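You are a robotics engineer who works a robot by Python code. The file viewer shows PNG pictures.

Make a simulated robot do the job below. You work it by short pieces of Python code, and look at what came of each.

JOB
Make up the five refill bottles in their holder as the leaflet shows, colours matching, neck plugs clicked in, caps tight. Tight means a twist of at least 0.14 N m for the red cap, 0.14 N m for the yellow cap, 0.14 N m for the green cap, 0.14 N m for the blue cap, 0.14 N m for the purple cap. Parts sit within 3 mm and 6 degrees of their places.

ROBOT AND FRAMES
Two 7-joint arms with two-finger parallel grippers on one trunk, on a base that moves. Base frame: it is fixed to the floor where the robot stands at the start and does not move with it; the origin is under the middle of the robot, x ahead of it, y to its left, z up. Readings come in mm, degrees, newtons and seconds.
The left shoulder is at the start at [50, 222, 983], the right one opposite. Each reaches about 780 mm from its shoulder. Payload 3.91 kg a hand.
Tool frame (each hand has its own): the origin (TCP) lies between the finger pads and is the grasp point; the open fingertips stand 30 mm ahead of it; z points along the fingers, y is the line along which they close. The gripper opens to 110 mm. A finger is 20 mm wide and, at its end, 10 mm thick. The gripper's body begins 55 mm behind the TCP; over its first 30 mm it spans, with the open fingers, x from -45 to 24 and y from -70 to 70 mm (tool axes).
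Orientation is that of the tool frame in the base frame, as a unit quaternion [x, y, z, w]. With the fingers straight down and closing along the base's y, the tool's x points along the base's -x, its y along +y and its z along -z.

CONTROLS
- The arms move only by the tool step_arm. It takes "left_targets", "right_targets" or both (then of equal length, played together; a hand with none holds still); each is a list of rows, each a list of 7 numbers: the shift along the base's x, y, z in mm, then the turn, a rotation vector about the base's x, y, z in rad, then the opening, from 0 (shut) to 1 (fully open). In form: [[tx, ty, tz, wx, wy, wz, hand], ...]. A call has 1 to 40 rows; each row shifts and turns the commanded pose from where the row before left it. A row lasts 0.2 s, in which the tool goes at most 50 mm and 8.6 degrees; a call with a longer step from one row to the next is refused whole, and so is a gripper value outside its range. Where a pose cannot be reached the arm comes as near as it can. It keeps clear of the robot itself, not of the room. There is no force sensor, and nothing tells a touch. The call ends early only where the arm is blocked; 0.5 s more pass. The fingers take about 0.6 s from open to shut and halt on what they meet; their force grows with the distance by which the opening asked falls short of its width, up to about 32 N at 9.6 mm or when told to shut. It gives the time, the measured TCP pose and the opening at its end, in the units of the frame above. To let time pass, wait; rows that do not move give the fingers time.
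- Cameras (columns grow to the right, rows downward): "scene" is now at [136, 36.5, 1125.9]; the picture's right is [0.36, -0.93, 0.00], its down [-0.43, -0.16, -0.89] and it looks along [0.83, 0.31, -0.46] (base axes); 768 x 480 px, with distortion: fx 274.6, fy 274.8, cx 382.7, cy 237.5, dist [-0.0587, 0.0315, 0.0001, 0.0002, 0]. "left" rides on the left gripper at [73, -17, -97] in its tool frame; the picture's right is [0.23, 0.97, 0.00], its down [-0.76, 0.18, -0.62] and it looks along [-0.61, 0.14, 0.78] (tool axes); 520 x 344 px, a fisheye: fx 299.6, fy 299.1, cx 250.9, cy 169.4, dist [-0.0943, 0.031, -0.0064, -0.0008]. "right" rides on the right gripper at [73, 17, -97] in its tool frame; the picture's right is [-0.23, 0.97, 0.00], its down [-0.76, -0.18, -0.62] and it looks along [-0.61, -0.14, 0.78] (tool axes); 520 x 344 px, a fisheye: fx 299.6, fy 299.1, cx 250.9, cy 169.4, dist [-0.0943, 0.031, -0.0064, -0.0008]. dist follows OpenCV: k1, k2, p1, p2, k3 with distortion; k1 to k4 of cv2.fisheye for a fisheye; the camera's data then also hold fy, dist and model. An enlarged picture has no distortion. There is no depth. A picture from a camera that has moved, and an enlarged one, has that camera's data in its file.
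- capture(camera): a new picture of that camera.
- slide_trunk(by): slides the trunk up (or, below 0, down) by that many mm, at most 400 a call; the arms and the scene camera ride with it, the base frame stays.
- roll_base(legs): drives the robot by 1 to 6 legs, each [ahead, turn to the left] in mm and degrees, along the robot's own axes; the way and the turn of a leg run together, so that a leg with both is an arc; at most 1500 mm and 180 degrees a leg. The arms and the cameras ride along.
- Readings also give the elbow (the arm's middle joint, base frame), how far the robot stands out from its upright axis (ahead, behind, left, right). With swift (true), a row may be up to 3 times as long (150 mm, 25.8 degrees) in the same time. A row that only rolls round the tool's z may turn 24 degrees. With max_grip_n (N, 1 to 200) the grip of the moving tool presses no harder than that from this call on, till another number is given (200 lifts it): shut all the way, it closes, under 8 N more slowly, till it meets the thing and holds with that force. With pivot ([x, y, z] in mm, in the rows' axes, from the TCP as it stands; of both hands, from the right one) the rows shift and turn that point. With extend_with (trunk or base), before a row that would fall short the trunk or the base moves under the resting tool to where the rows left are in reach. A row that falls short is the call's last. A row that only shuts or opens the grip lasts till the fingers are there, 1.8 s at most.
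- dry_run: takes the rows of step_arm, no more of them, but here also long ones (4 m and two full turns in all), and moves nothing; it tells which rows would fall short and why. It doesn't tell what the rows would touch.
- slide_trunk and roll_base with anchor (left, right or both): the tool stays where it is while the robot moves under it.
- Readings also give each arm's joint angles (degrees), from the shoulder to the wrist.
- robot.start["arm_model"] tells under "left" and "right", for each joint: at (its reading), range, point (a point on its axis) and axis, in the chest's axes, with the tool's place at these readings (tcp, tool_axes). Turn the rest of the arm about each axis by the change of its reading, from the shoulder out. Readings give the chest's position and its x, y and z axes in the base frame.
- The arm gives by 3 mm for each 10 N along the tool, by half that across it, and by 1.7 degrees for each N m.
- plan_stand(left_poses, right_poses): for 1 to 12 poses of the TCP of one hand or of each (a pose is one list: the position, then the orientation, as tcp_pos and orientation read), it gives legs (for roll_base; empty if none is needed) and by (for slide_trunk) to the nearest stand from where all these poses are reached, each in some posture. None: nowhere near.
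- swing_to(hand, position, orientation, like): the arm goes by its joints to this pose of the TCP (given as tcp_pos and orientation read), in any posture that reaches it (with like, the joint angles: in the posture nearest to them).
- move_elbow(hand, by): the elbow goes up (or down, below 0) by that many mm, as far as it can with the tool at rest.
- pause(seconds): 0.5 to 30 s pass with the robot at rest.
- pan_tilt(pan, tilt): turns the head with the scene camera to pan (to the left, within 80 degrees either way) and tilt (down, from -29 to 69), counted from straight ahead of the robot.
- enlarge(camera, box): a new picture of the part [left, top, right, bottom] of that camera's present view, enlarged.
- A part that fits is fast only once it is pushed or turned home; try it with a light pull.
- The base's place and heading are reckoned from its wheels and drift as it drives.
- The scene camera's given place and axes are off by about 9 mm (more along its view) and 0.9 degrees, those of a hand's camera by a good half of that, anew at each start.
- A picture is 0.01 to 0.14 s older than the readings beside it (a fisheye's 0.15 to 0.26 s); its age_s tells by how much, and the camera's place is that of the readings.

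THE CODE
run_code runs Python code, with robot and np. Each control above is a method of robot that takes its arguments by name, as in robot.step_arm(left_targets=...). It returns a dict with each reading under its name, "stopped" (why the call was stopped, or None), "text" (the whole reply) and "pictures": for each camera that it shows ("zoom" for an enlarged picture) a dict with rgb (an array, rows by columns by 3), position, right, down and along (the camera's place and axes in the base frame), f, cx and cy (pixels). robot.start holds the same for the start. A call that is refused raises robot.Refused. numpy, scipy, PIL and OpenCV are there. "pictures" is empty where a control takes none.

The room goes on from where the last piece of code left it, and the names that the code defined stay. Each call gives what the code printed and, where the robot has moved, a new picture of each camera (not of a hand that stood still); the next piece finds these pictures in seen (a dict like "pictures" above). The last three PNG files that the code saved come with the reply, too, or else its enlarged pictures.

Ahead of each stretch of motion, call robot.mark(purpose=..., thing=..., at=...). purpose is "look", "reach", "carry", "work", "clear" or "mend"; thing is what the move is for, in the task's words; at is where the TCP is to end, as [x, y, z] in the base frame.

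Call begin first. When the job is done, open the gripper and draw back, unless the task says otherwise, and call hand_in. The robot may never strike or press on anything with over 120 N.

Request:
begin()

```text
The code runs in /workdir/runs/start0.
time_s: 0.0
left_tcp_pos: [391.5, 336.2, 1021.6]
left_orientation: [0.0, 1.0, 0.001, 0.0]
left_finger_gap: 110.0
left_joint angles: [-17.4, 130.2, 33.7, 94.7, 129.0, -96.0, 25.0]
left_elbow: [127.0, 443.1, 1168.4]
right_tcp_pos: [340.7, -22.7, 1042.5]
right_orientation: [0.001, 1.0, 0.001, 0.0]
right_finger_gap: 110.2
right_joint angles: [112.4, 14.5, -67.2, 93.1, -64.3, 115.2, -91.1]
right_elbow: [315.5, -279.9, 1105.1]
trunk travel left (down, up): [-225.0, 257.0]
robot x, y, heading: [-3.0, -2.1, -0.3]
stands out: [436.0, 293.0, 516.0, 343.0]
chest position: [-0.2, 0.3, 982.6]
chest axes: [[1.0, 0.0, 0.0], [0.0, 1.0, 0.0], [0.0, 0.0, 1.0]]
head pan, tilt: [20.8, 27.6]
at 0 s; pictures: scene, right, left
```

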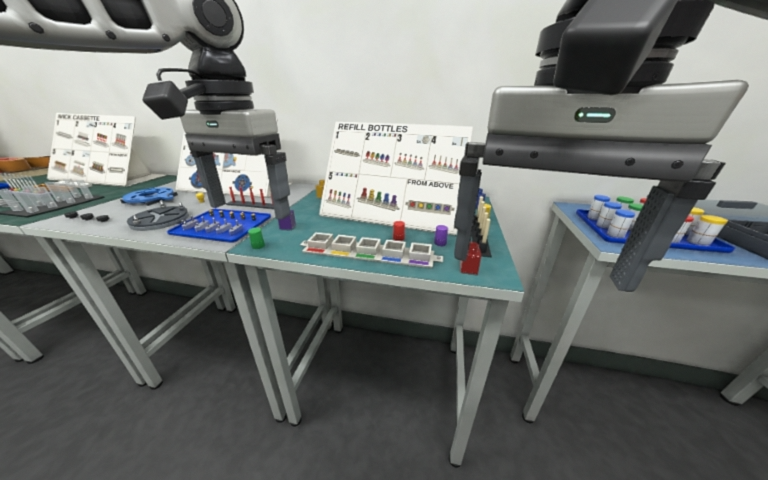

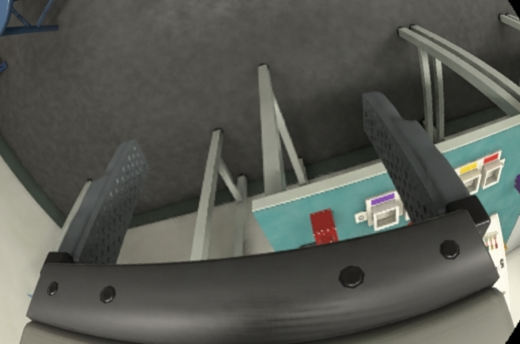

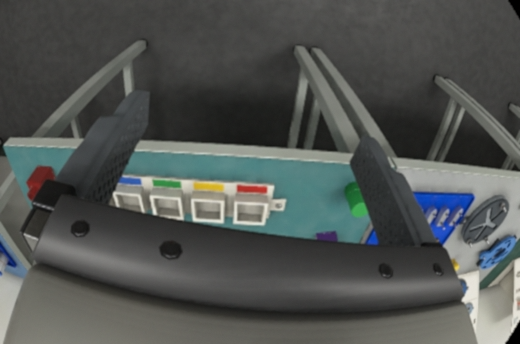

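```python
import numpy as np, cv2
from PIL import Image
print(robot.start.keys())
for k,v in robot.start.items():
    if k not in('pictures',): print(k, v)
for k,v in robot.start['pictures'].items():
    print(k,{a:b for a,b in v.items() if a!='rgb'})
r=robot.enlarge(camera='scene',box=[315,115,485,230])
Image.fromarray(r['pictures']['zoom']['rgb']).save('a.png')
print({a:b for a,b in r['pictures']['zoom'].items() if a!='rgb'}, r['pictures']['zoom']['rgb'].shape)
r=robot.enlarge(camera='scene',box=[230,170,400,290])
Image.fromarray(r['pictures']['zoom']['rgb']).save('b.png')
r=robot.enlarge(camera='scene',box=[370,170,540,290])
Image.fromarray(r['pictures']['zoom']['rgb']).save('c.png')
```

```text
dict_keys(['stopped', 'text', 'time_s', 'left_tcp_pos', 'left_orientation', 'left_finger_gap', 'left_joint angles', 'left_elbow', 'right_tcp_pos', 'right_orientation', 'right_finger_gap', 'right_joint angles', 'right_elbow', 'trunk travel left (down, up)', 'robot x, y, heading', 'stands out', 'chest position', 'chest axes', 'head pan, tilt', 'pictures', 'arm_model'])
stopped None
text time_s: 0.0
left_tcp_pos: [391.5, 336.2, 1021.6]
left_orientation: [0.0, 1.0, 0.001, 0.0]
left_finger_gap: 110.0
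left_joint angles: [-17.4, 130.2, 33.7, 94.7, 129.0, -96.0, 25.0]
left_elbow: [127.0, 443.1, 1168.4]
right_tcp_pos: [340.7, -22.7, 1042.5]
right_orientation: [0.001, 1.0, 0.001, 0.0]
right_finger_gap: 110.2
right_joint angles: [112.4, 14.5, -67.2, 93.1, -64.3, 115.2, -91.1]
right_elbow: [315.5, -279.9, 1105.1]
trunk travel left (down, up): [-225.0, 257.0]
robot x, y, heading: [-3.0, -2.1, -0.3]
stands out: [436.0, 293.0, 516.0, 343.0]
chest position: [-0.2, 0.3, 982.6]
chest axes: [[1.0, 0.0, 0.0], [0.0, 1.0, 0.0], [0.0, 0.0, 1.0]]
head pan, tilt: [20.8, 27.6]
time_s 0.0
left_tcp_pos [391.5, 336.2, 1021.6]
left_orientation [0.0, 1.0, 0.001, 0.0]
left_finger_gap 110.0
left_joint angles [-17.4, 130.2, 33.7, 94.7, 129.0, -96.0, 25.0]
left_elbow [127.0, 443.1, 1168.4]
right_tcp_pos [340.7, -22.7, 1042.5]
right_orientation [0.001, 1.0, 0.001, 0.0]
right_finger_gap 110.2
right_joint angles [112.4, 14.5, -67.2, 93.1, -64.3, 115.2, -91.1]
right_elbow [315.5, -279.9, 1105.1]
trunk travel left (down, up) [-225.0, 257.0]
robot x, y, heading [-3.0, -2.1, -0.3]
stands out [436.0, 293.0, 516.0, 343.0]
chest position [-0.2, 0.3, 982.6]
chest axes [[1.0, 0.0, 0.0], [0.0, 1.0, 0.0], [0.0, 0.0, 1.0]]
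head pan, tilt [20.8, 27.6]
arm_model {'left': {'at': [-17.4, 130.16, 33.7, 94.72, 129.04, -96.01, 24.96], 'range': [[-66.0, 170.0], [-23.0, 147.0], [-147.0, 147.0], [2.0, 144.0], [-164.0, 164.0], [-115.0, 115.0], [-172.0, 172.0]], 'point': [[50.0, 157.8, 0.0], [50.0, 222.2, 0.0], [67.2, 290.5, 54.9], [125.8, 442.5, 186.3], [214.3, 418.5, 208.4], [390.9, 336.3, 228.9], [390.9, 336.3, 173.9]], 'axis': [[0.0, -1.0, 0.0], [0.9542, 0.0, -0.2991], [-0.1929, -0.7642, -0.6154], [0.3393, 0.5366, -0.7726], [-0.9017, 0.4195, -0.1046], [-0.4219, -0.9066, 0.0003], [0.0003, 0.0002, 1.0]], 'slides': [False, False, False, False, False, False, False], 'tcp': [390.8, 336.3, 38.9], 'tool_axes': [[-1.0, -0.0002, 0.0003], [-0.0002, 1.0, -0.0002], [-0.0003, -0.0002, -1.0]]}, 'right': {'at': [112.39, 14.51, -67.17, 93.1, -64.31, 115.16, -91.06], 'range': [[-66.0, 170.0], [-23.0, 147.0], [-147.0, 147.0], [2.0, 144.0], [-164.0, 164.0], [-115.0, 115.0], [-172.0, 172.0]], 'point': [[50.0, -157.8, 0.0], [50.0, -222.2, 0.0], [129.9, -244.6, 32.9], [317.7, -279.0, 118.7], [337.2, -199.6, 165.8], [340.6, -22.5, 249.2], [340.6, -22.4, 194.2]], 'axis': [[0.0, -1.0, 0.0], [0.3809, 0.0, -0.9246], [0.8951, -0.2505, 0.3687], [-0.4409, -0.3756, 0.8152], [0.0172, 0.9045, 0.426], [-0.9998, 0.0191, -0.0002], [0.0003, 0.0009, -1.0]], 'slides': [False, False, False, False, False, False, False], 'tcp': [340.7, -22.3, 59.2], 'tool_axes': [[-1.0, 0.0006, -0.0003], [0.0006, 1.0, 0.0009], [0.0003, 0.0009, -1.0]]}}
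scene {'position': array([ 136. ,   36.5, 1125.9]), 'right': array([ 0.3551, -0.9348,  0.    ]), 'down': array([-0.4336, -0.1647, -0.8859]), 'along': array([ 0.8282,  0.3146, -0.4638]), 'f': 274.6, 'cx': 382.7, 'cy': 237.5, 'fy': 274.8, 'dist': array([-0.0587,  0.0315,  0.0001,  0.0002,  0.    ]), 'model': 'radial', 'age_s': 0.051}
right {'position': array([ 268.6,   -4. , 1139.2]), 'right': array([0.2283, 0.9736, 0.0011]), 'down': array([ 0.7619, -0.1794,  0.6224]), 'along': array([ 0.6062, -0.1413, -0.7826]), 'f': 299.6, 'cx': 250.9, 'cy': 169.4, 'fy': 299.1, 'dist': array([-0.0943,  0.031 , -0.0064, -0.0008]), 'model': 'fisheye', 'age_s': 0.233}
left {'position': array([ 317.7,  319.2, 1121.3]), 'right': array([-2.285e-01,  9.736e-01, -2.000e-04]), 'down': array([0.7611, 0.1787, 0.6235]), 'along': array([ 0.6071,  0.1423, -0.7818]), 'f': 299.6, 'cx': 250.9, 'cy': 169.4, 'fy': 299.1, 'dist': array([-0.0943,  0.031 , -0.0064, -0.0008]), 'model': 'fisheye', 'age_s': 0.197}
{'position': array([ 136. ,   36.5, 1125.9]), 'right': array([ 0.3551, -0.9348,  0.    ]), 'down': array([-0.4336, -0.1647, -0.8859]), 'along': array([ 0.8282,  0.3146, -0.4638]), 'f': 1126.6, 'cx': 311.3, 'cy': 510.7, 'age_s': 0.051} (480, 768, 3)
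at 0 s; pictures: a.png, b.png, c.png
```

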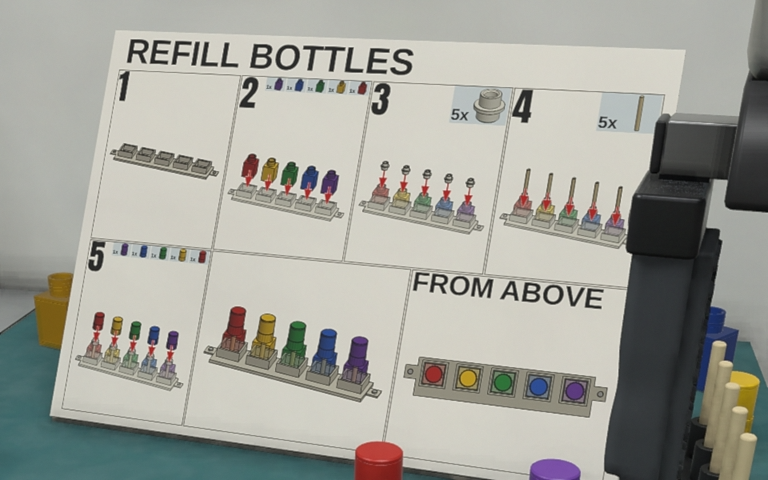

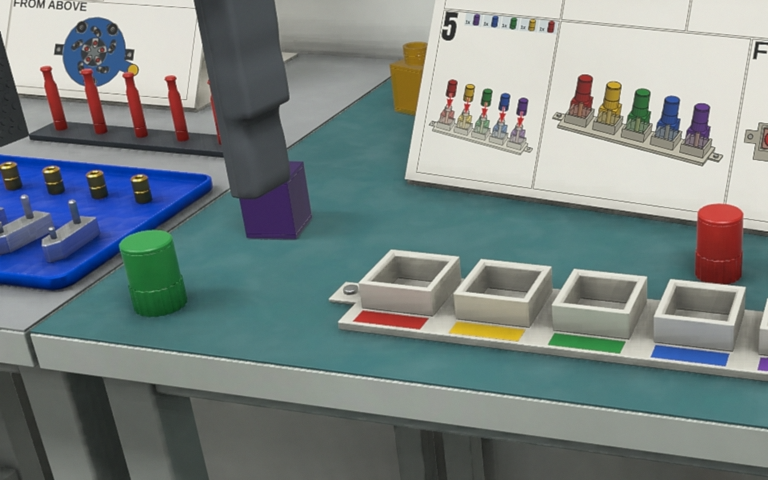

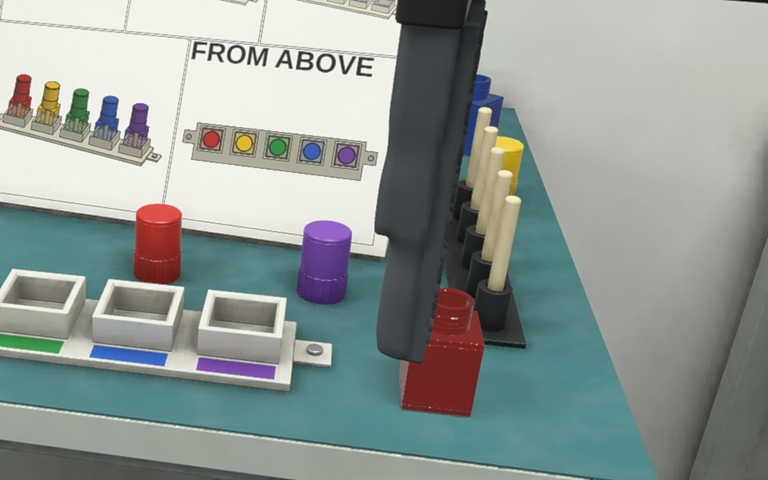

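```python
def zoom(cam,box,name=None):
    r=robot.enlarge(camera=cam,box=box)
    p=r['pictures']['zoom']
    if name: Image.fromarray(p['rgb']).save(name)
    return p
zoom('scene',[358,125,438,175],'a.png')
zoom('scene',[400,130,480,180],'b.png')
zoom('scene',[322,170,418,228],'c.png')
```

```text
at 0 s; pictures: a.png, b.png, c.png
```

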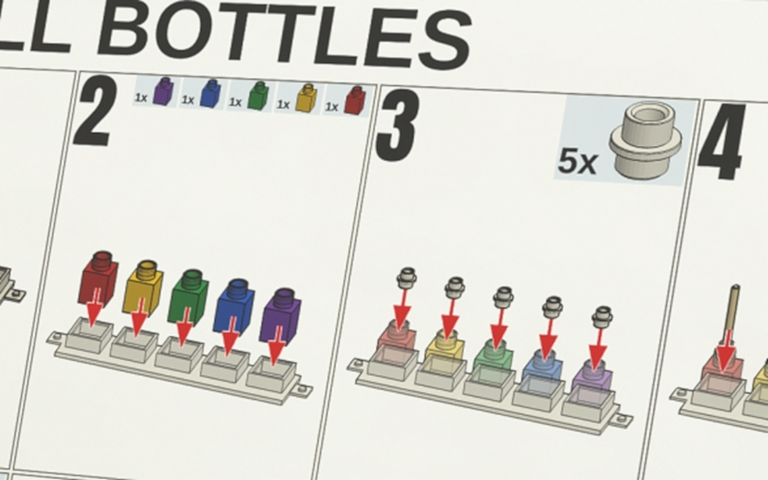

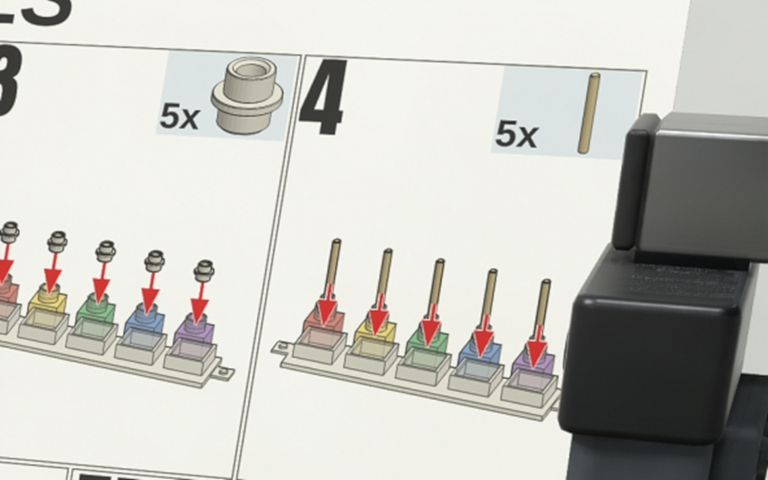

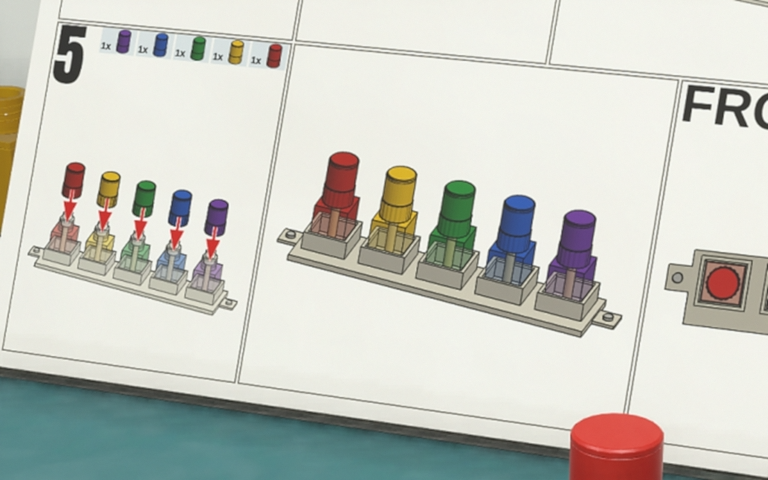

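```python
from scipy.spatial.transform import Rotation as Rot
def Kof(p): return np.array([[p['f'],0,p['cx']],[0,p.get('fy',p['f']),p['cy']],[0,0,1.]])
def Rof(p): return np.stack([p['right'],p['down'],p['along']],1)
def ray(p,uv):
    uv=np.array(uv,float).reshape(-1,1,2)
    m=p.get('model')
    if m=='fisheye': n=cv2.fisheye.undistortPoints(uv,Kof(p),np.array(p['dist'],float))
    elif m=='radial': n=cv2.undistortPointsIter(uv,Kof(p),np.array(p['dist'],float),None,None,(3,100,1e-9))
    else: n=cv2.undistortPoints(uv,Kof(p),None)
    n=n.reshape(-1,2); d=np.c_[n,np.ones(len(n))]@Rof(p).T
    d/=np.linalg.norm(d,axis=1)[:,None]
    return d[0] if len(d)==1 else d
def proj(p,X):
    X=np.array(X,float).reshape(-1,3); c=(X-p['position'])@Rof(p)
    m=p.get('model')
    if m=='fisheye': uv=cv2.fisheye.projectPoints(c.reshape(-1,1,3),np.zeros(3),np.zeros(3),Kof(p),np.array(p['dist'],float))[0]
    else: uv=cv2.projectPoints(c.reshape(-1,1,3),np.zeros(3),np.zeros(3),Kof(p),np.array(p['dist'],float) if m else None)[0]
    uv=uv.reshape(-1,2)
    return uv[0] if len(uv)==1 else uv
def onz(p,uv,z):
    d=ray(p,uv); o=np.array(p['position'])
    if d.ndim==1: return o+d*(z-o[2])/d[2]
    return o+d*((z-o[2])/d[:,2])[:,None]
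def tri(*obs):
    A=np.zeros((3,3));b=np.zeros(3)
    for p,uv in obs:
        d=ray(p,uv);M=np.eye(3)-np.outer(d,d);A+=M;b+=M@p['position']
    X=np.linalg.solve(A,b)
    res=[np.linalg.norm(np.cross(X-p['position'],ray(p,uv))) for p,uv in obs]
    return X,np.round(res,2)
np.set_printoptions(precision=2,suppress=True,linewidth=160)
S0=robot.start['pictures']
zl=zoom('left',[100,150,320,260],'a.png')
zr=zoom('right',[240,130,520,260],'b.png')
zs=zoom('scene',[290,205,500,305],'c.png')
```

```text
at 0 s; pictures: a.png, b.png, c.png
```

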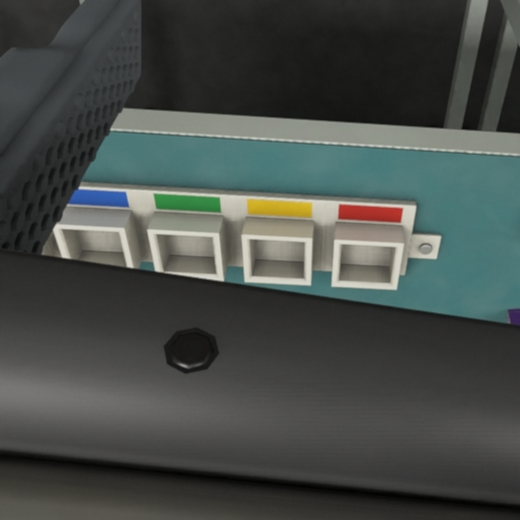

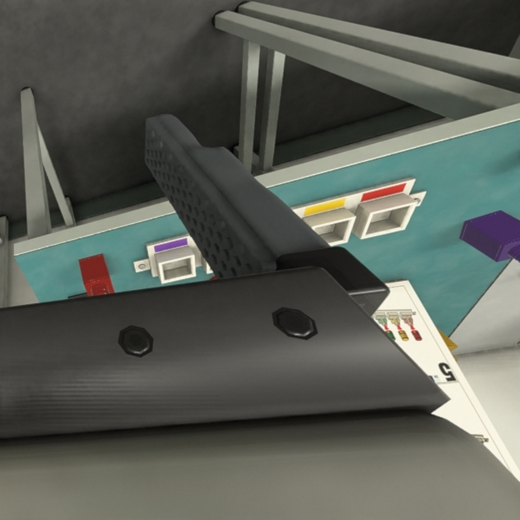

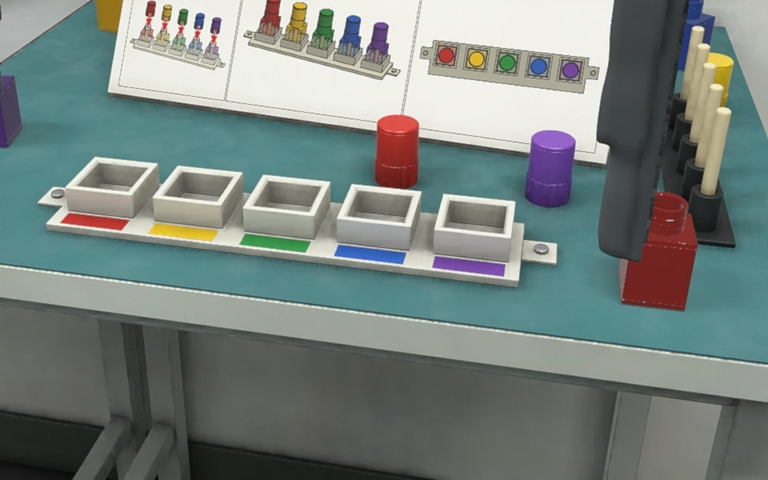

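```python
print('screw L',tri((zs,(57,193)),(zl,(426,247)),(zr,(419,196))))
print('screw R',tri((zs,(541,248)),(zr,(141,266))))
print('red lab',tri((zs,(95,221)),(zl,(370,213)),(zr,(384,192))))
print('yel lab',tri((zs,(184,232)),(zl,(279,208)),(zr,(325,206))))
print('grn lab',tri((zs,(275,243)),(zl,(187,203))))
print('pur lab',tri((zs,(469,266)),(zr,(171,245))))
```

```text
screw L (array([621.31, 432.11, 805.73]), array([7.08, 1.73, 5.68]))
screw R (array([725.9 , 112.41, 767.32]), array([0.12, 0.12]))
red lab (array([600.83, 386.24, 805.15]), array([5.9 , 2.07, 6.41]))
yel lab (array([609.95, 324.74, 804.6 ]), array([4.99, 1.05, 5.5 ]))
grn lab (array([621.73, 262.91, 799.48]), array([1.2, 1.2]))
pur lab (array([671.07, 151.19, 778.82]), array([2.02, 2.02]))
at 0 s; pictures: none, as the robot has not moved
```

```python
sc=S0['scene']
for n,uv in dict(FL=(226,253),FR=(524,292),greencap=(257,246),purplebottle=(286,228),redbottle=(470,272),redcap=(399,238),purcap=(441,243),leafL=(320,215),leafR=(455,235),screwL=(305,244),screwR=(438,258)).items():
    print(n,onz(sc,uv,795))
zoom('scene',[440,165,520,265],'a.png')
zoom('scene',[270,160,350,240],'b.png')
zoom('scene',[520,160,768,300],'c.png')
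```

```text
FL [520.08 581.57 795.  ]
FR [613.37 -70.1  795.  ]
greencap [573.75 536.27 795.  ]
purplebottle [684.27 534.75 795.  ]
redbottle [645.82  33.47 795.  ]
redcap [739.26 220.5  795.  ]
purcap [751.03 113.69 795.  ]
leafL [798.18 495.47 795.  ]
leafR [808.41  86.63 795.  ]
screwL [625.3  429.92 795.  ]
screwR [677.54 107.39 795.  ]
at 0 s; pictures: a.png, b.png, c.png
```

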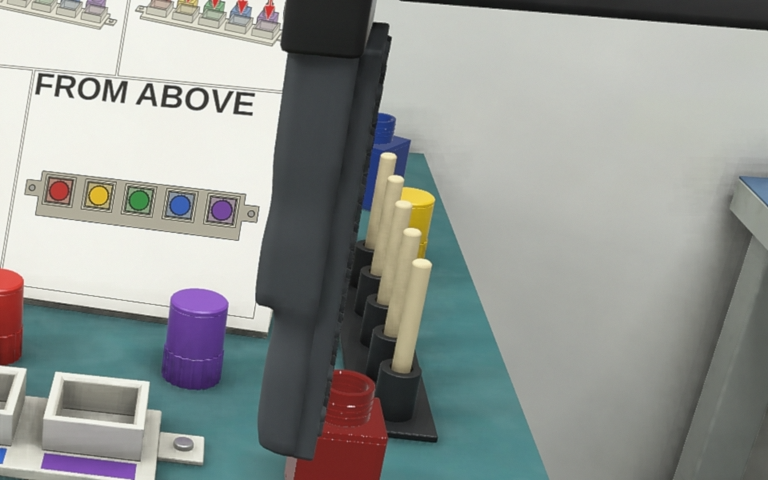

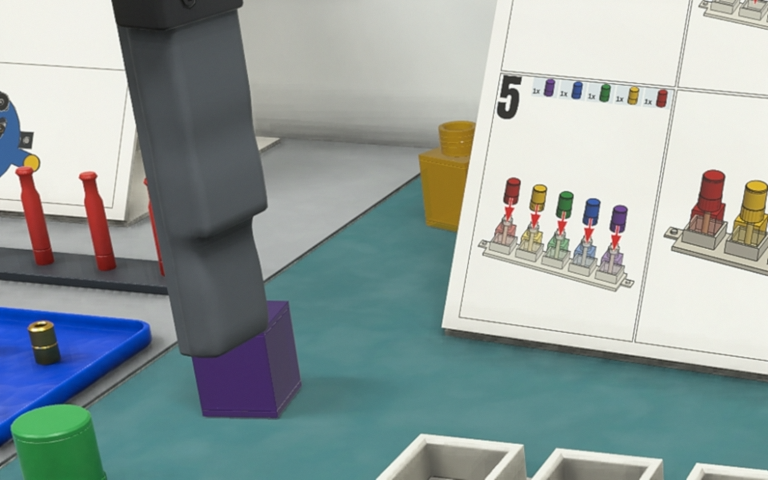

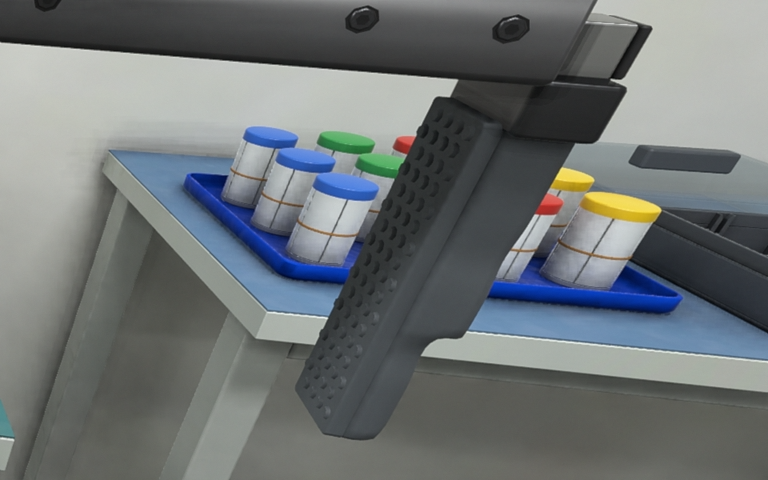

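```python
robot.mark(purpose='look',thing='parts on the table',at=[391,336,1240])
r=robot.slide_trunk(by=220)
print(r['text'])
```

```text
time_s: 3.2
left_tcp_pos: [390.9, 336.2, 1240.9]
left_orientation: [0.0, 1.0, 0.001, 0.0]
left_finger_gap: 110.0
left_joint angles: [-17.4, 130.2, 33.7, 94.6, 129.1, -96.1, 24.9]
left_elbow: [126.3, 444.0, 1387.9]
right_tcp_pos: [341.2, -21.5, 1261.0]
right_orientation: [0.001, 1.0, 0.001, 0.0]
right_finger_gap: 110.2
right_joint angles: [112.4, 14.6, -67.2, 93.1, -64.3, 115.2, -91.1]
right_elbow: [316.6, -280.0, 1320.5]
trunk travel left (down, up): [-445.0, 37.0]
robot x, y, heading: [-3.0, -2.1, -0.3]
stands out: [436.0, 293.0, 515.0, 344.0]
chest position: [-1.0, -0.1, 1200.5]
chest axes: [[1.0, 0.0, -0.0001], [0.0, 1.0, 0.0], [0.0001, 0.0, 1.0]]
head pan, tilt: [20.8, 27.6]
at 3 s; pictures: scene, right, left
```

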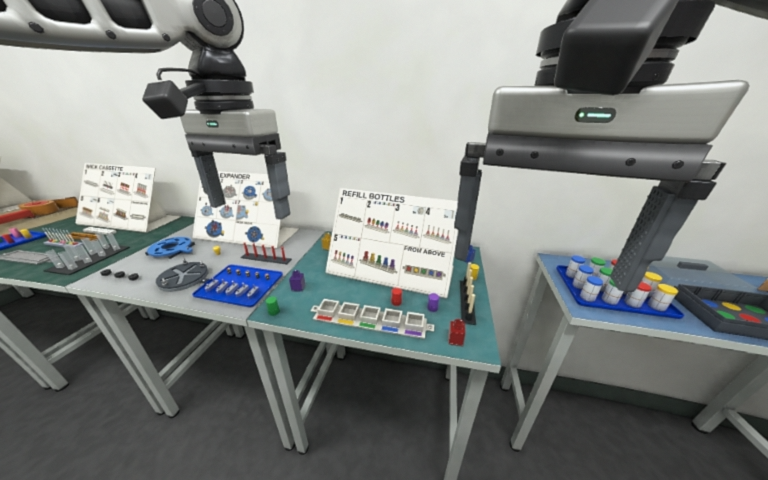

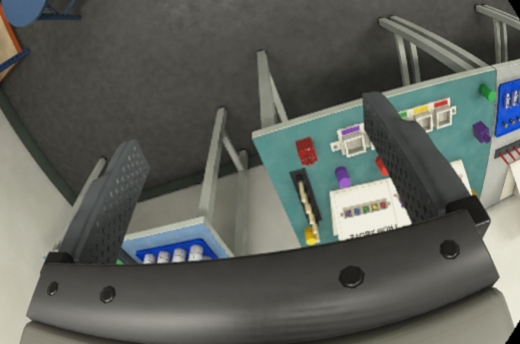

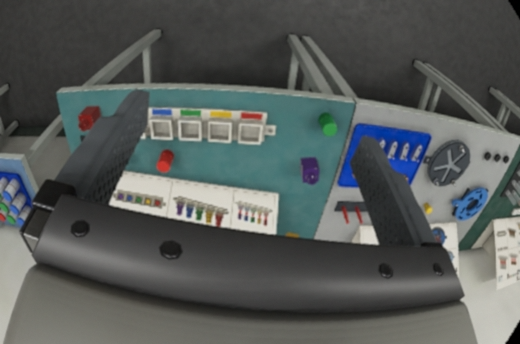

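```python
S1=dict(seen)
z1=zoom('scene',[235,175,515,380],'a.png')
z2=zoom('scene',[420,225,520,355],'b.png')
z3=zoom('right',[250,110,430,260],'c.png')
s1=S1['scene']
for n,a,b in [('FL',(226,253),(246,321)),('FR',(524,292),(501,366)),('leafTL',(334,122),(340,187)),('leafBL',(320,215),(326,272)),('screwL',(305,244),(315,308)),('screwR',(438,258),(429,326))]:
    print(n,tri((sc,a),(s1,b)))
```

```text
FL (array([523.51, 589.07, 791.01]), array([1.52, 1.52]))
FR (array([626.8 , -73.29, 785.66]), array([0.19, 0.19]))
leafTL (array([ 974.32,  521.73, 1049.01]), array([2.39, 2.39]))
leafBL (array([817.55, 510.01, 785.07]), array([0.92, 0.92]))
screwL (array([648.51, 448.24, 779.42]), array([0.27, 0.27]))
screwR (array([693.42, 111.16, 785.2 ]), array([1.68, 1.68]))
at 3 s; pictures: a.png, b.png, c.png
```

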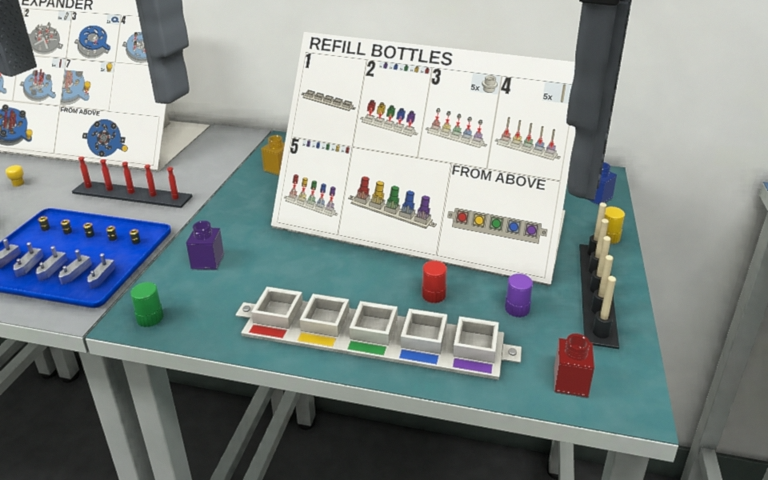

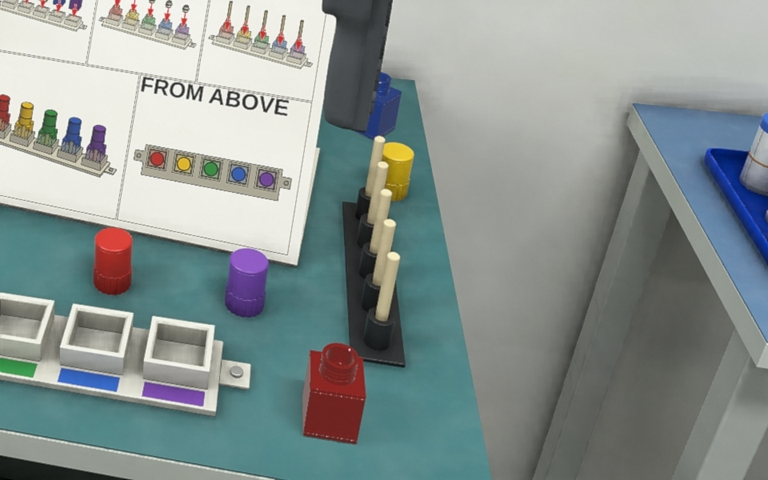

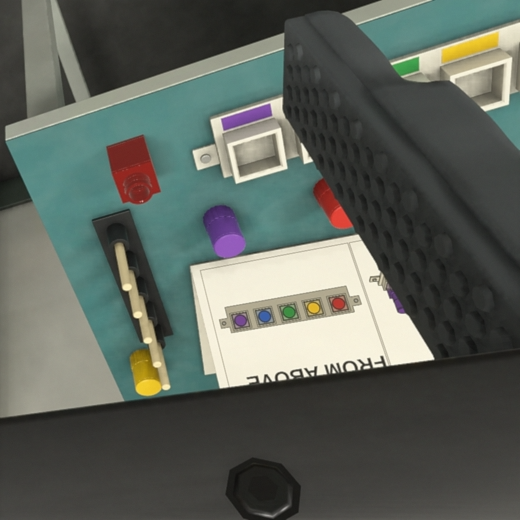

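```python
zt=783
for n,uv in dict(FL=(86,340),FR=(677,446),BL=(272,131),BR=(625,168),yelbot=(272,171),purbot=(205,265),gcap=(149,318),rcap=(434,295),pcap=(518,308),rbot=(573,386),ycap=(611,238),bbot=(603,200),w0=(601,332),w4=(594,252),leafBL=(273,229),leafBR=(551,283)).items():
    print(n,onz(z1,uv,zt))
print('leafTL',tri((sc,(334,122)),(z1,(304,33))))
za=zoom('scene',[60,150,320,330],'a.png')
zb=zoom('scene',[520,230,768,380],'b.png')
zc=zoom('scene',[0,150,160,300],'c.png')
```

```text
FL [529.09 595.43 783.  ]
FR [627.96 -72.36 783.  ]
BL [1105.27  685.48  783.  ]
BR [1200.34   11.75  783.  ]
yelbot [965.09 600.59 783.  ]
purbot [700.36 549.11 783.  ]
gcap [586.63 550.1  783.  ]
rcap [755.46 227.02 783.  ]
pcap [770.28 118.01 783.  ]
rbot [667.6   35.35 783.  ]
ycap [970.73  18.2  783.  ]
bbot [1075.84   39.08  783.  ]
w0 [764.22  13.99 783.  ]
w4 [926.32  38.55 783.  ]
leafBL [810.6  505.28 783.  ]
leafBR [834.87  86.07 783.  ]
leafTL (array([ 953.41,  510.  , 1050.9 ]), array([2.01, 2.01]))
at 3 s; pictures: a.png, b.png, c.png
```

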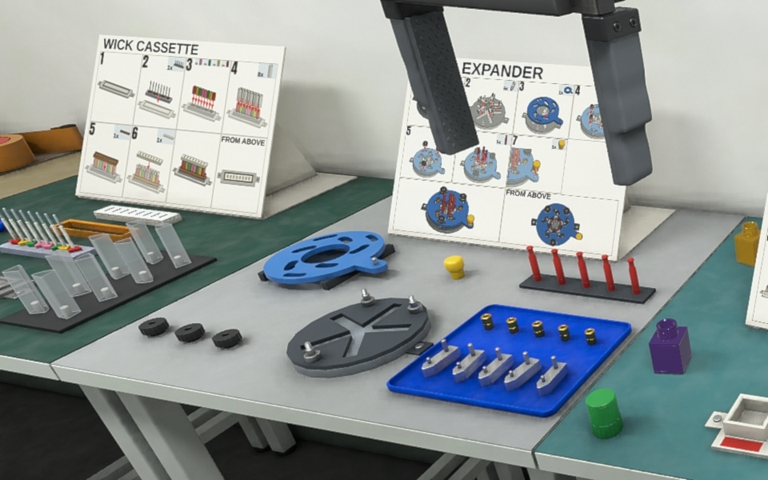

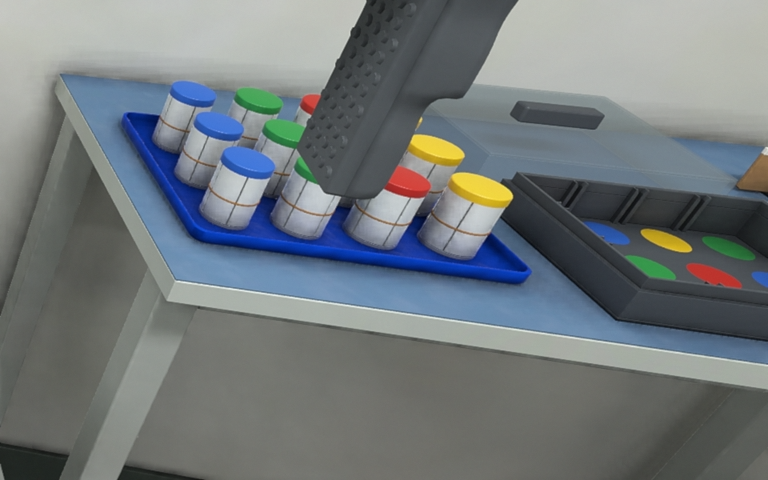

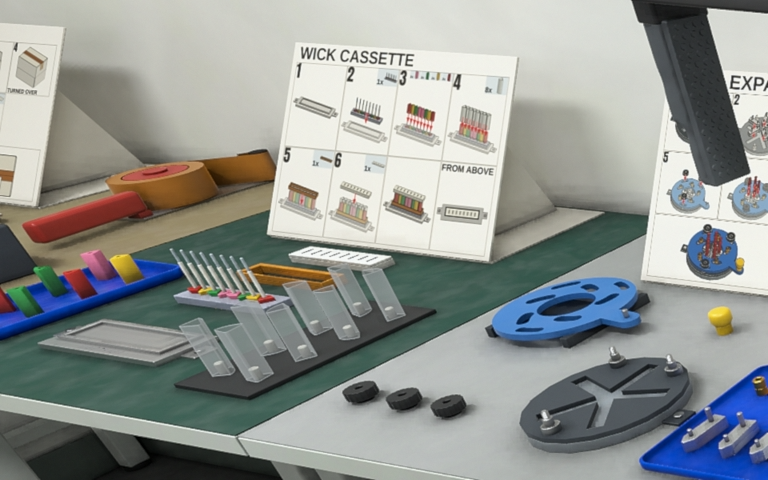

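```python
robot.mark(purpose='look',thing='table and base front',at=[391,336,1240])
r=robot.pan_tilt(pan=0,tilt=58)
print(r['text'])
```

```text
time_s: 4.6
left_tcp_pos: [390.9, 335.8, 1242.9]
left_orientation: [0.0, 1.0, 0.001, 0.0]
left_finger_gap: 110.0
left_joint angles: [-17.4, 130.2, 33.8, 94.6, 129.1, -96.1, 24.9]
left_elbow: [127.2, 443.2, 1390.5]
right_tcp_pos: [341.2, -21.5, 1262.1]
right_orientation: [0.001, 1.0, 0.001, 0.0]
right_finger_gap: 110.2
right_joint angles: [112.5, 14.5, -67.1, 93.0, -64.3, 115.3, -91.1]
right_elbow: [316.6, -280.0, 1320.5]
trunk travel left (down, up): [-445.0, 37.0]
robot x, y, heading: [-3.0, -2.1, -0.3]
stands out: [436.0, 293.0, 515.0, 343.0]
chest position: [-1.1, -0.1, 1200.6]
chest axes: [[1.0, 0.0, 0.0], [0.0, 1.0, 0.0], [0.0, 0.0, 1.0]]
head pan, tilt: [-0.1, 58.0]
at 5 s; pictures: scene
```

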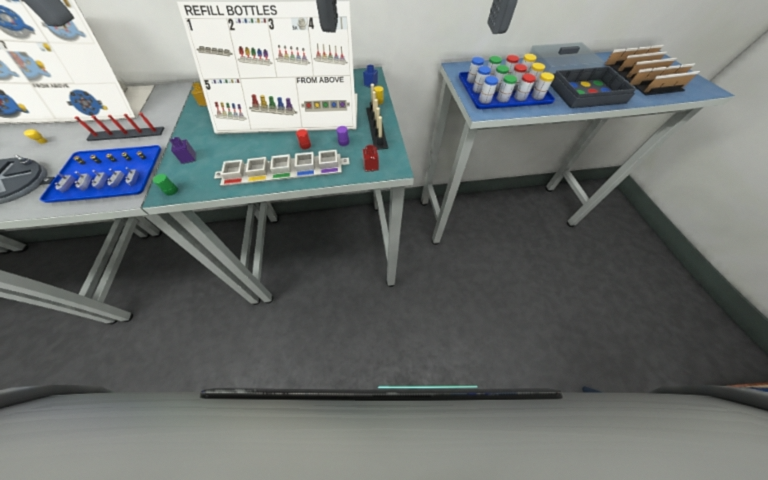

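```python
s2=seen['scene']
print({a:b for a,b in s2.items() if a!='rgb'})
for n,uv in dict(legL=(267,301),legR=(391,285),legBlue=(436,243),chest=(384,388)).items(): print(n,onz(s2,uv,0))
for n,uv in dict(FL=(143,207),FR=(413,179),BR=(381,66),blueFL=(470,122),blueBL=(441,63)).items(): print(n,onz(s2,uv,783))
def Rz(a): return Rot.from_euler('z',a,degrees=True)
Rdown=Rot.from_quat([0,1,0,0])
def pose(p,yaw=0,tilt=0):
    # tilt>0: fingers lean ahead
    R=Rz(yaw)*Rot.from_euler('y',-tilt,degrees=True)*Rdown
    return list(map(float,p))+list(map(float,R.as_quat()))
for nm,l,rr in [('holder',[pose([660,390,830],8)],[pose([690,150,830],8)]),
   ('yel',[pose([965,600,830],8),pose([660,330,830],8)],None),
   ('blue',None,[pose([1076,39,830],8),pose([690,210,830],8)]),
   ('blue30',None,[pose([1076,39,830],8,35),pose([690,210,830],8,35)]),
   ('both',[pose([965,600,830],8),pose([660,330,830],8)],[pose([1076,39,830],8),pose([690,210,830],8)])]:
    kw={}
    if l: kw['left_poses']=l
    if rr: kw['right_poses']=rr
    print(nm,robot.plan_stand(**kw)['text'])
za=zoom('scene',[330,50,430,180],'a.png')
zb=zoom('scene',[140,60,260,210],'b.png')
```

```text
{'position': array([ 116.3,   -0. , 1295.7]), 'right': array([-0., -1.,  0.]), 'down': array([-0.85,  0.  , -0.53]), 'along': array([ 0.53, -0.  , -0.85]), 'f': 274.6, 'cx': 382.7, 'cy': 237.5, 'fy': 274.8, 'dist': array([-0.06,  0.03,  0.  ,  0.  ,  0.  ]), 'model': 'radial', 'age_s': 0.034}
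legL [559.48 568.36   0.  ]
legR [645.09 -42.24   0.  ]
legBlue [ 890.77 -294.31    0.  ]
chest [183.12  -5.44   0.  ]
FL [525.3  584.18 783.  ]
FR [612.76 -77.73 783.  ]
BR [1190.43    5.41  783.  ]
blueFL [ 851.46 -266.59  783.  ]
blueBL [1214.86 -221.48  783.  ]
holder legs: [[0.0, 26.6], [335.4, 0.0], [0.0, -26.6]]
by: 0.0
yel legs: [[0.0, 26.6], [503.1, 0.0], [0.0, -26.6]]
by: -300.0
blue legs: [[0.0, 26.6], [503.1, 0.0], [0.0, -11.6]]
by: -300.0
blue30 legs: [[0.0, 21.8], [403.9, 0.0], [0.0, 8.2]]
by: -100.0
both legs: [[0.0, 26.6], [503.1, 0.0], [0.0, -11.6]]
by: -300.0
at 5 s; pictures: scene, a.png, b.png
```

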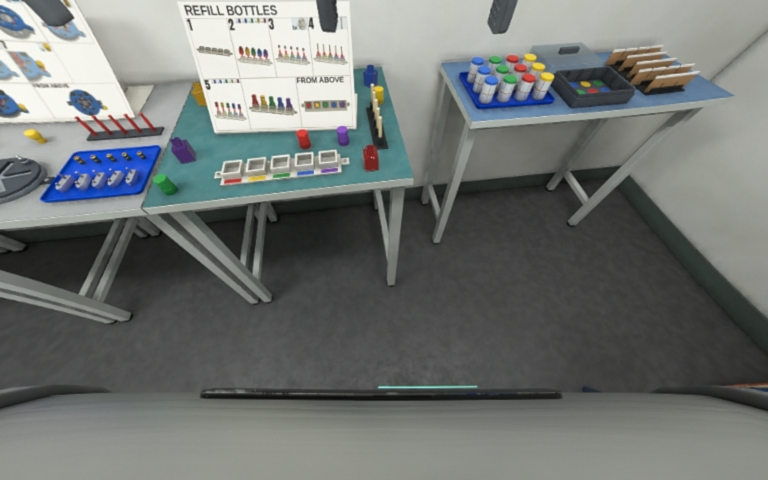

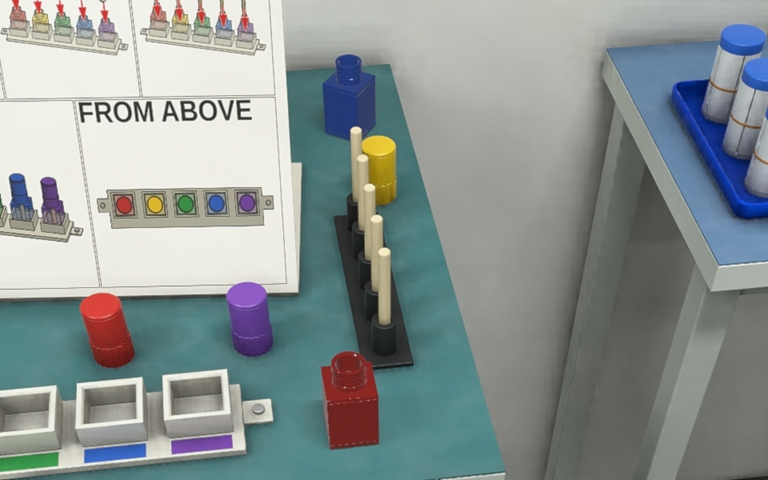

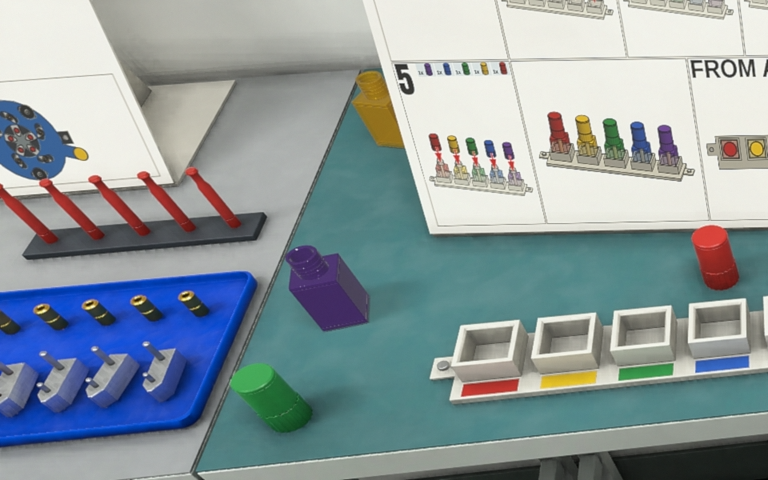

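```python
from scipy.optimize import least_squares
def arc(st,L,a):
    x,y,h=st; h0=np.radians(h); da=np.radians(a)
    c=L*np.sinc(da/2/np.pi)
    return np.array([x+c*np.cos(h0+da/2),y+c*np.sin(h0+da/2),h+a])
th=8.2
goal=np.array([573-208*np.cos(np.radians(th)),257-208*np.sin(np.radians(th)),th])
st=np.array([-3,-2.1,-0.3])
def f(p):
    e=arc(arc(st,p[0],p[1]),p[0],p[2]); return e-goal
s=least_squares(f,[230,55,-47]); print(goal,s.x)
robot.mark(purpose='reach',thing='refill bottles on the table',at=[707,255,1261])
r=robot.roll_base(legs=[[float(s.x[0]),float(s.x[1])],[float(s.x[0]),float(s.x[2])]])
print(r['text'])
```

```text
[367.13 227.33   8.2 ] [226.74  59.91 -51.41]
time_s: 10.2
left_tcp_pos: [701.2, 628.9, 1240.3]
left_orientation: [-0.082, 0.997, 0.0, 0.0]
left_finger_gap: 110.0
left_joint angles: [-17.4, 130.2, 33.7, 94.7, 129.1, -96.1, 25.0]
left_elbow: [421.1, 691.1, 1388.6]
right_tcp_pos: [711.7, 267.5, 1261.5]
right_orientation: [-0.082, 0.997, 0.001, 0.0]
right_finger_gap: 110.2
right_joint angles: [112.4, 14.5, -67.1, 93.0, -64.3, 115.2, -91.1]
right_elbow: [727.9, 9.6, 1321.9]
trunk travel left (down, up): [-444.0, 38.0]
robot x, y, heading: [370.5, 233.3, 9.3]
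stands out: [436.0, 293.0, 515.0, 343.0]
chest position: [370.3, 233.4, 1202.4]
chest axes: [[0.9864, 0.1641, -0.0002], [-0.1641, 0.9864, 0.0001], [0.0002, 0.0, 1.0]]
head pan, tilt: [-0.1, 58.0]
at 10 s; pictures: scene, right, left
```

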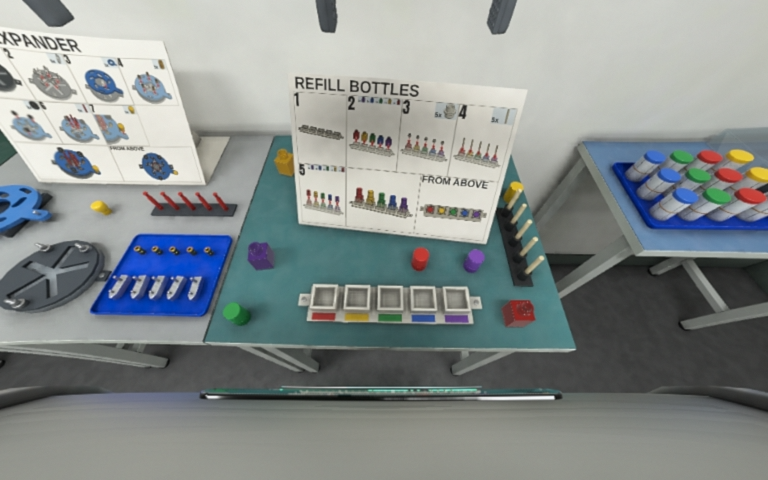

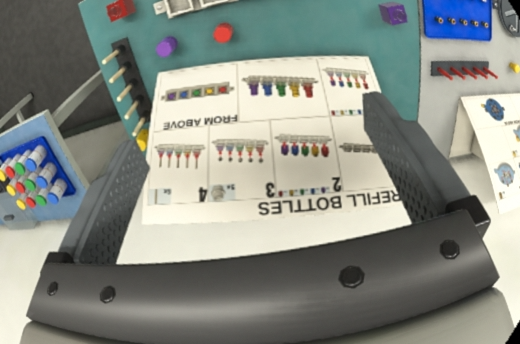

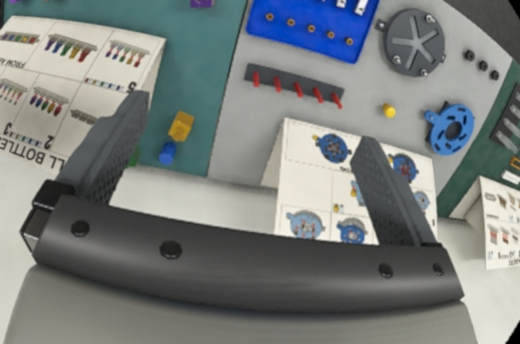

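```python
S3=dict(seen)
zl3=zoom('left',[110,80,220,190],'a.png')
zs3=zoom('scene',[200,120,580,360],'b.png')
zr3=zoom('right',[90,0,390,230],'c.png')
for n,uv in dict(yel=(184,120),bcap=(170,148),green=(135,160),BL=(207,176)).items(): print(n,onz(S3['left'],uv,783))
for n,uv in dict(FL=(205,344),FR=(575,349),BL=(274,135),leafBL=(299,224),leafBR=(486,244)).items(): print(n,onz(S3['scene'],uv,783))
```

```text
yel [971.87 585.01 783.  ]
bcap [1056.13  573.23  783.  ]
green [1125.4   494.54  783.  ]
BL [1103.18  680.12  783.  ]
FL [526.29 585.16 783.  ]
FR [626.33 -73.17 783.  ]
BL [1099.66  677.13  783.  ]
leafBL [807.13 499.8  783.  ]
leafBR [822.75  79.69 783.  ]
at 10 s; pictures: a.png, b.png, c.png
```

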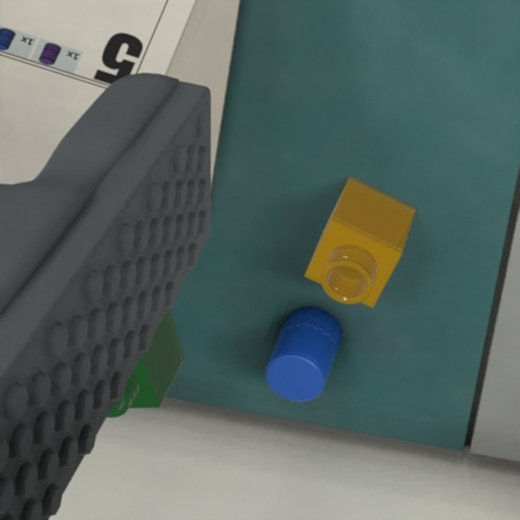

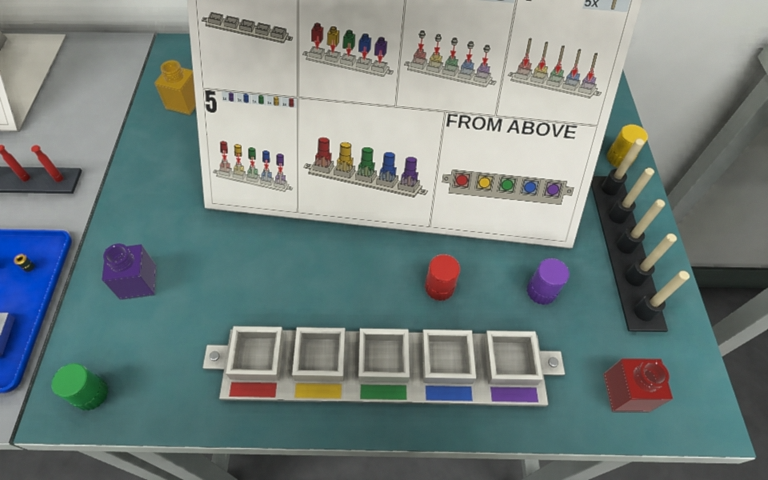

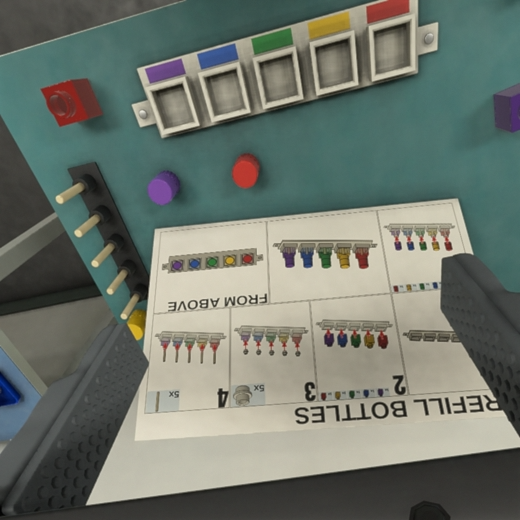

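```python
s3=S3['scene']
zTL=zoom('scene',[270,55,350,105],'a.png'); zTR=zoom('scene',[480,65,560,115],'b.png')
print('TL',tri((s3,(294,73)),(z1,(304,33)),(sc,(334,122))))
print('TR',tri((s3,(528,89)),(zr3,(135,440)),(sc,(472,126))))
AM=robot.start['arm_model']
def fk(hand,q):
    m=AM[hand]; R=np.eye(3); t=np.zeros(3); pts=[]; axs=[]
    for i in range(7):
        p=R@np.array(m['point'][i])+t; a=R@np.array(m['axis'][i]); a/=np.linalg.norm(a)
        pts.append(p); axs.append(a)
        Ri=Rot.from_rotvec(a*np.radians(q[i]-m['at'][i])).as_matrix()
        R=Ri@R; t=Ri@(t-p)+p
    return R@np.array(m['tcp'])+t, R@np.array(m['tool_axes']).T, np.array(pts), np.array(axs)
for h in('left','right'):
    p,R,pts,ax=fk(h,r[h+'_joint angles']); C=np.array(r['chest axes']).T
    print(h,C@p+r['chest position'],r[h+'_tcp_pos'], C@pts[3]+r['chest position'],r[h+'_elbow'])
    print(np.linalg.norm(pts[3]-pts[1]),np.linalg.norm(pts[5]-pts[3]),np.linalg.norm(p-pts[5]))
    print(fk(h,[0]*7))
```

```text
TL (array([ 930.67,  490.42, 1056.28]), array([11.12,  5.13,  8.09]))
TR (array([ 968.07,   85.62, 1054.75]), array([ 7.08, 11.83,  6.23]))
left [ 700.35  629.12 1241.39] [701.2, 628.9, 1240.3] [ 421.88  690.4  1388.87] [421.1, 691.1, 1388.6]
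298.30424066714164 288.7407337784666 190.00002631174675
(array([  49.92,  222.16, -775.68]), array([[-1., -0., -0.],
       [-0.,  1., -0.],
       [ 0., -0., -1.]]), array([[  50.  ,  157.8 ,    0.  ],
       [  50.  ,  222.2 ,    0.  ],
       [  49.99,  222.12,  -89.3 ],
       [  70.  ,  222.21, -297.64],
       [  50.01,  222.15, -389.82],
       [  50.01,  222.12, -585.68],
       [  50.01,  222.14, -640.68]]), array([[ 0., -1.,  0.],
       [ 1.,  0., -0.],
       [ 0., -0.,  1.],
       [ 0., -1., -0.],
       [ 0., -0.,  1.],
       [ 0., -1.,  0.],
       [ 0.,  0.,  1.]]))
right [ 710.18  267.33 1262.06] [711.7, 267.5, 1261.5] [ 729.46   10.37 1321.08] [727.9, 9.6, 1321.9]
298.2938488647467 288.69864884119085 190.0001315886416
(array([  50.02, -222.23, -775.63]), array([[-1., -0.,  0.],
       [-0.,  1.,  0.],
       [-0.,  0., -1.]]), array([[  50.  , -157.8 ,    0.  ],
       [  50.  , -222.2 ,    0.  ],
       [  49.99, -222.24,  -89.26],
       [  69.95, -222.29, -297.63],
       [  50.  , -222.26, -389.85],
       [  50.  , -222.22, -585.63],
       [  49.96, -222.23, -640.63]]), array([[ 0., -1.,  0.],
       [-1.,  0.,  0.],
       [-0.,  0., -1.],
       [ 0., -1., -0.],
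       [-0.,  0., -1.],
       [ 0., -1., -0.],
       [ 0.,  0., -1.]]))
at 10 s; pictures: a.png, b.png
```

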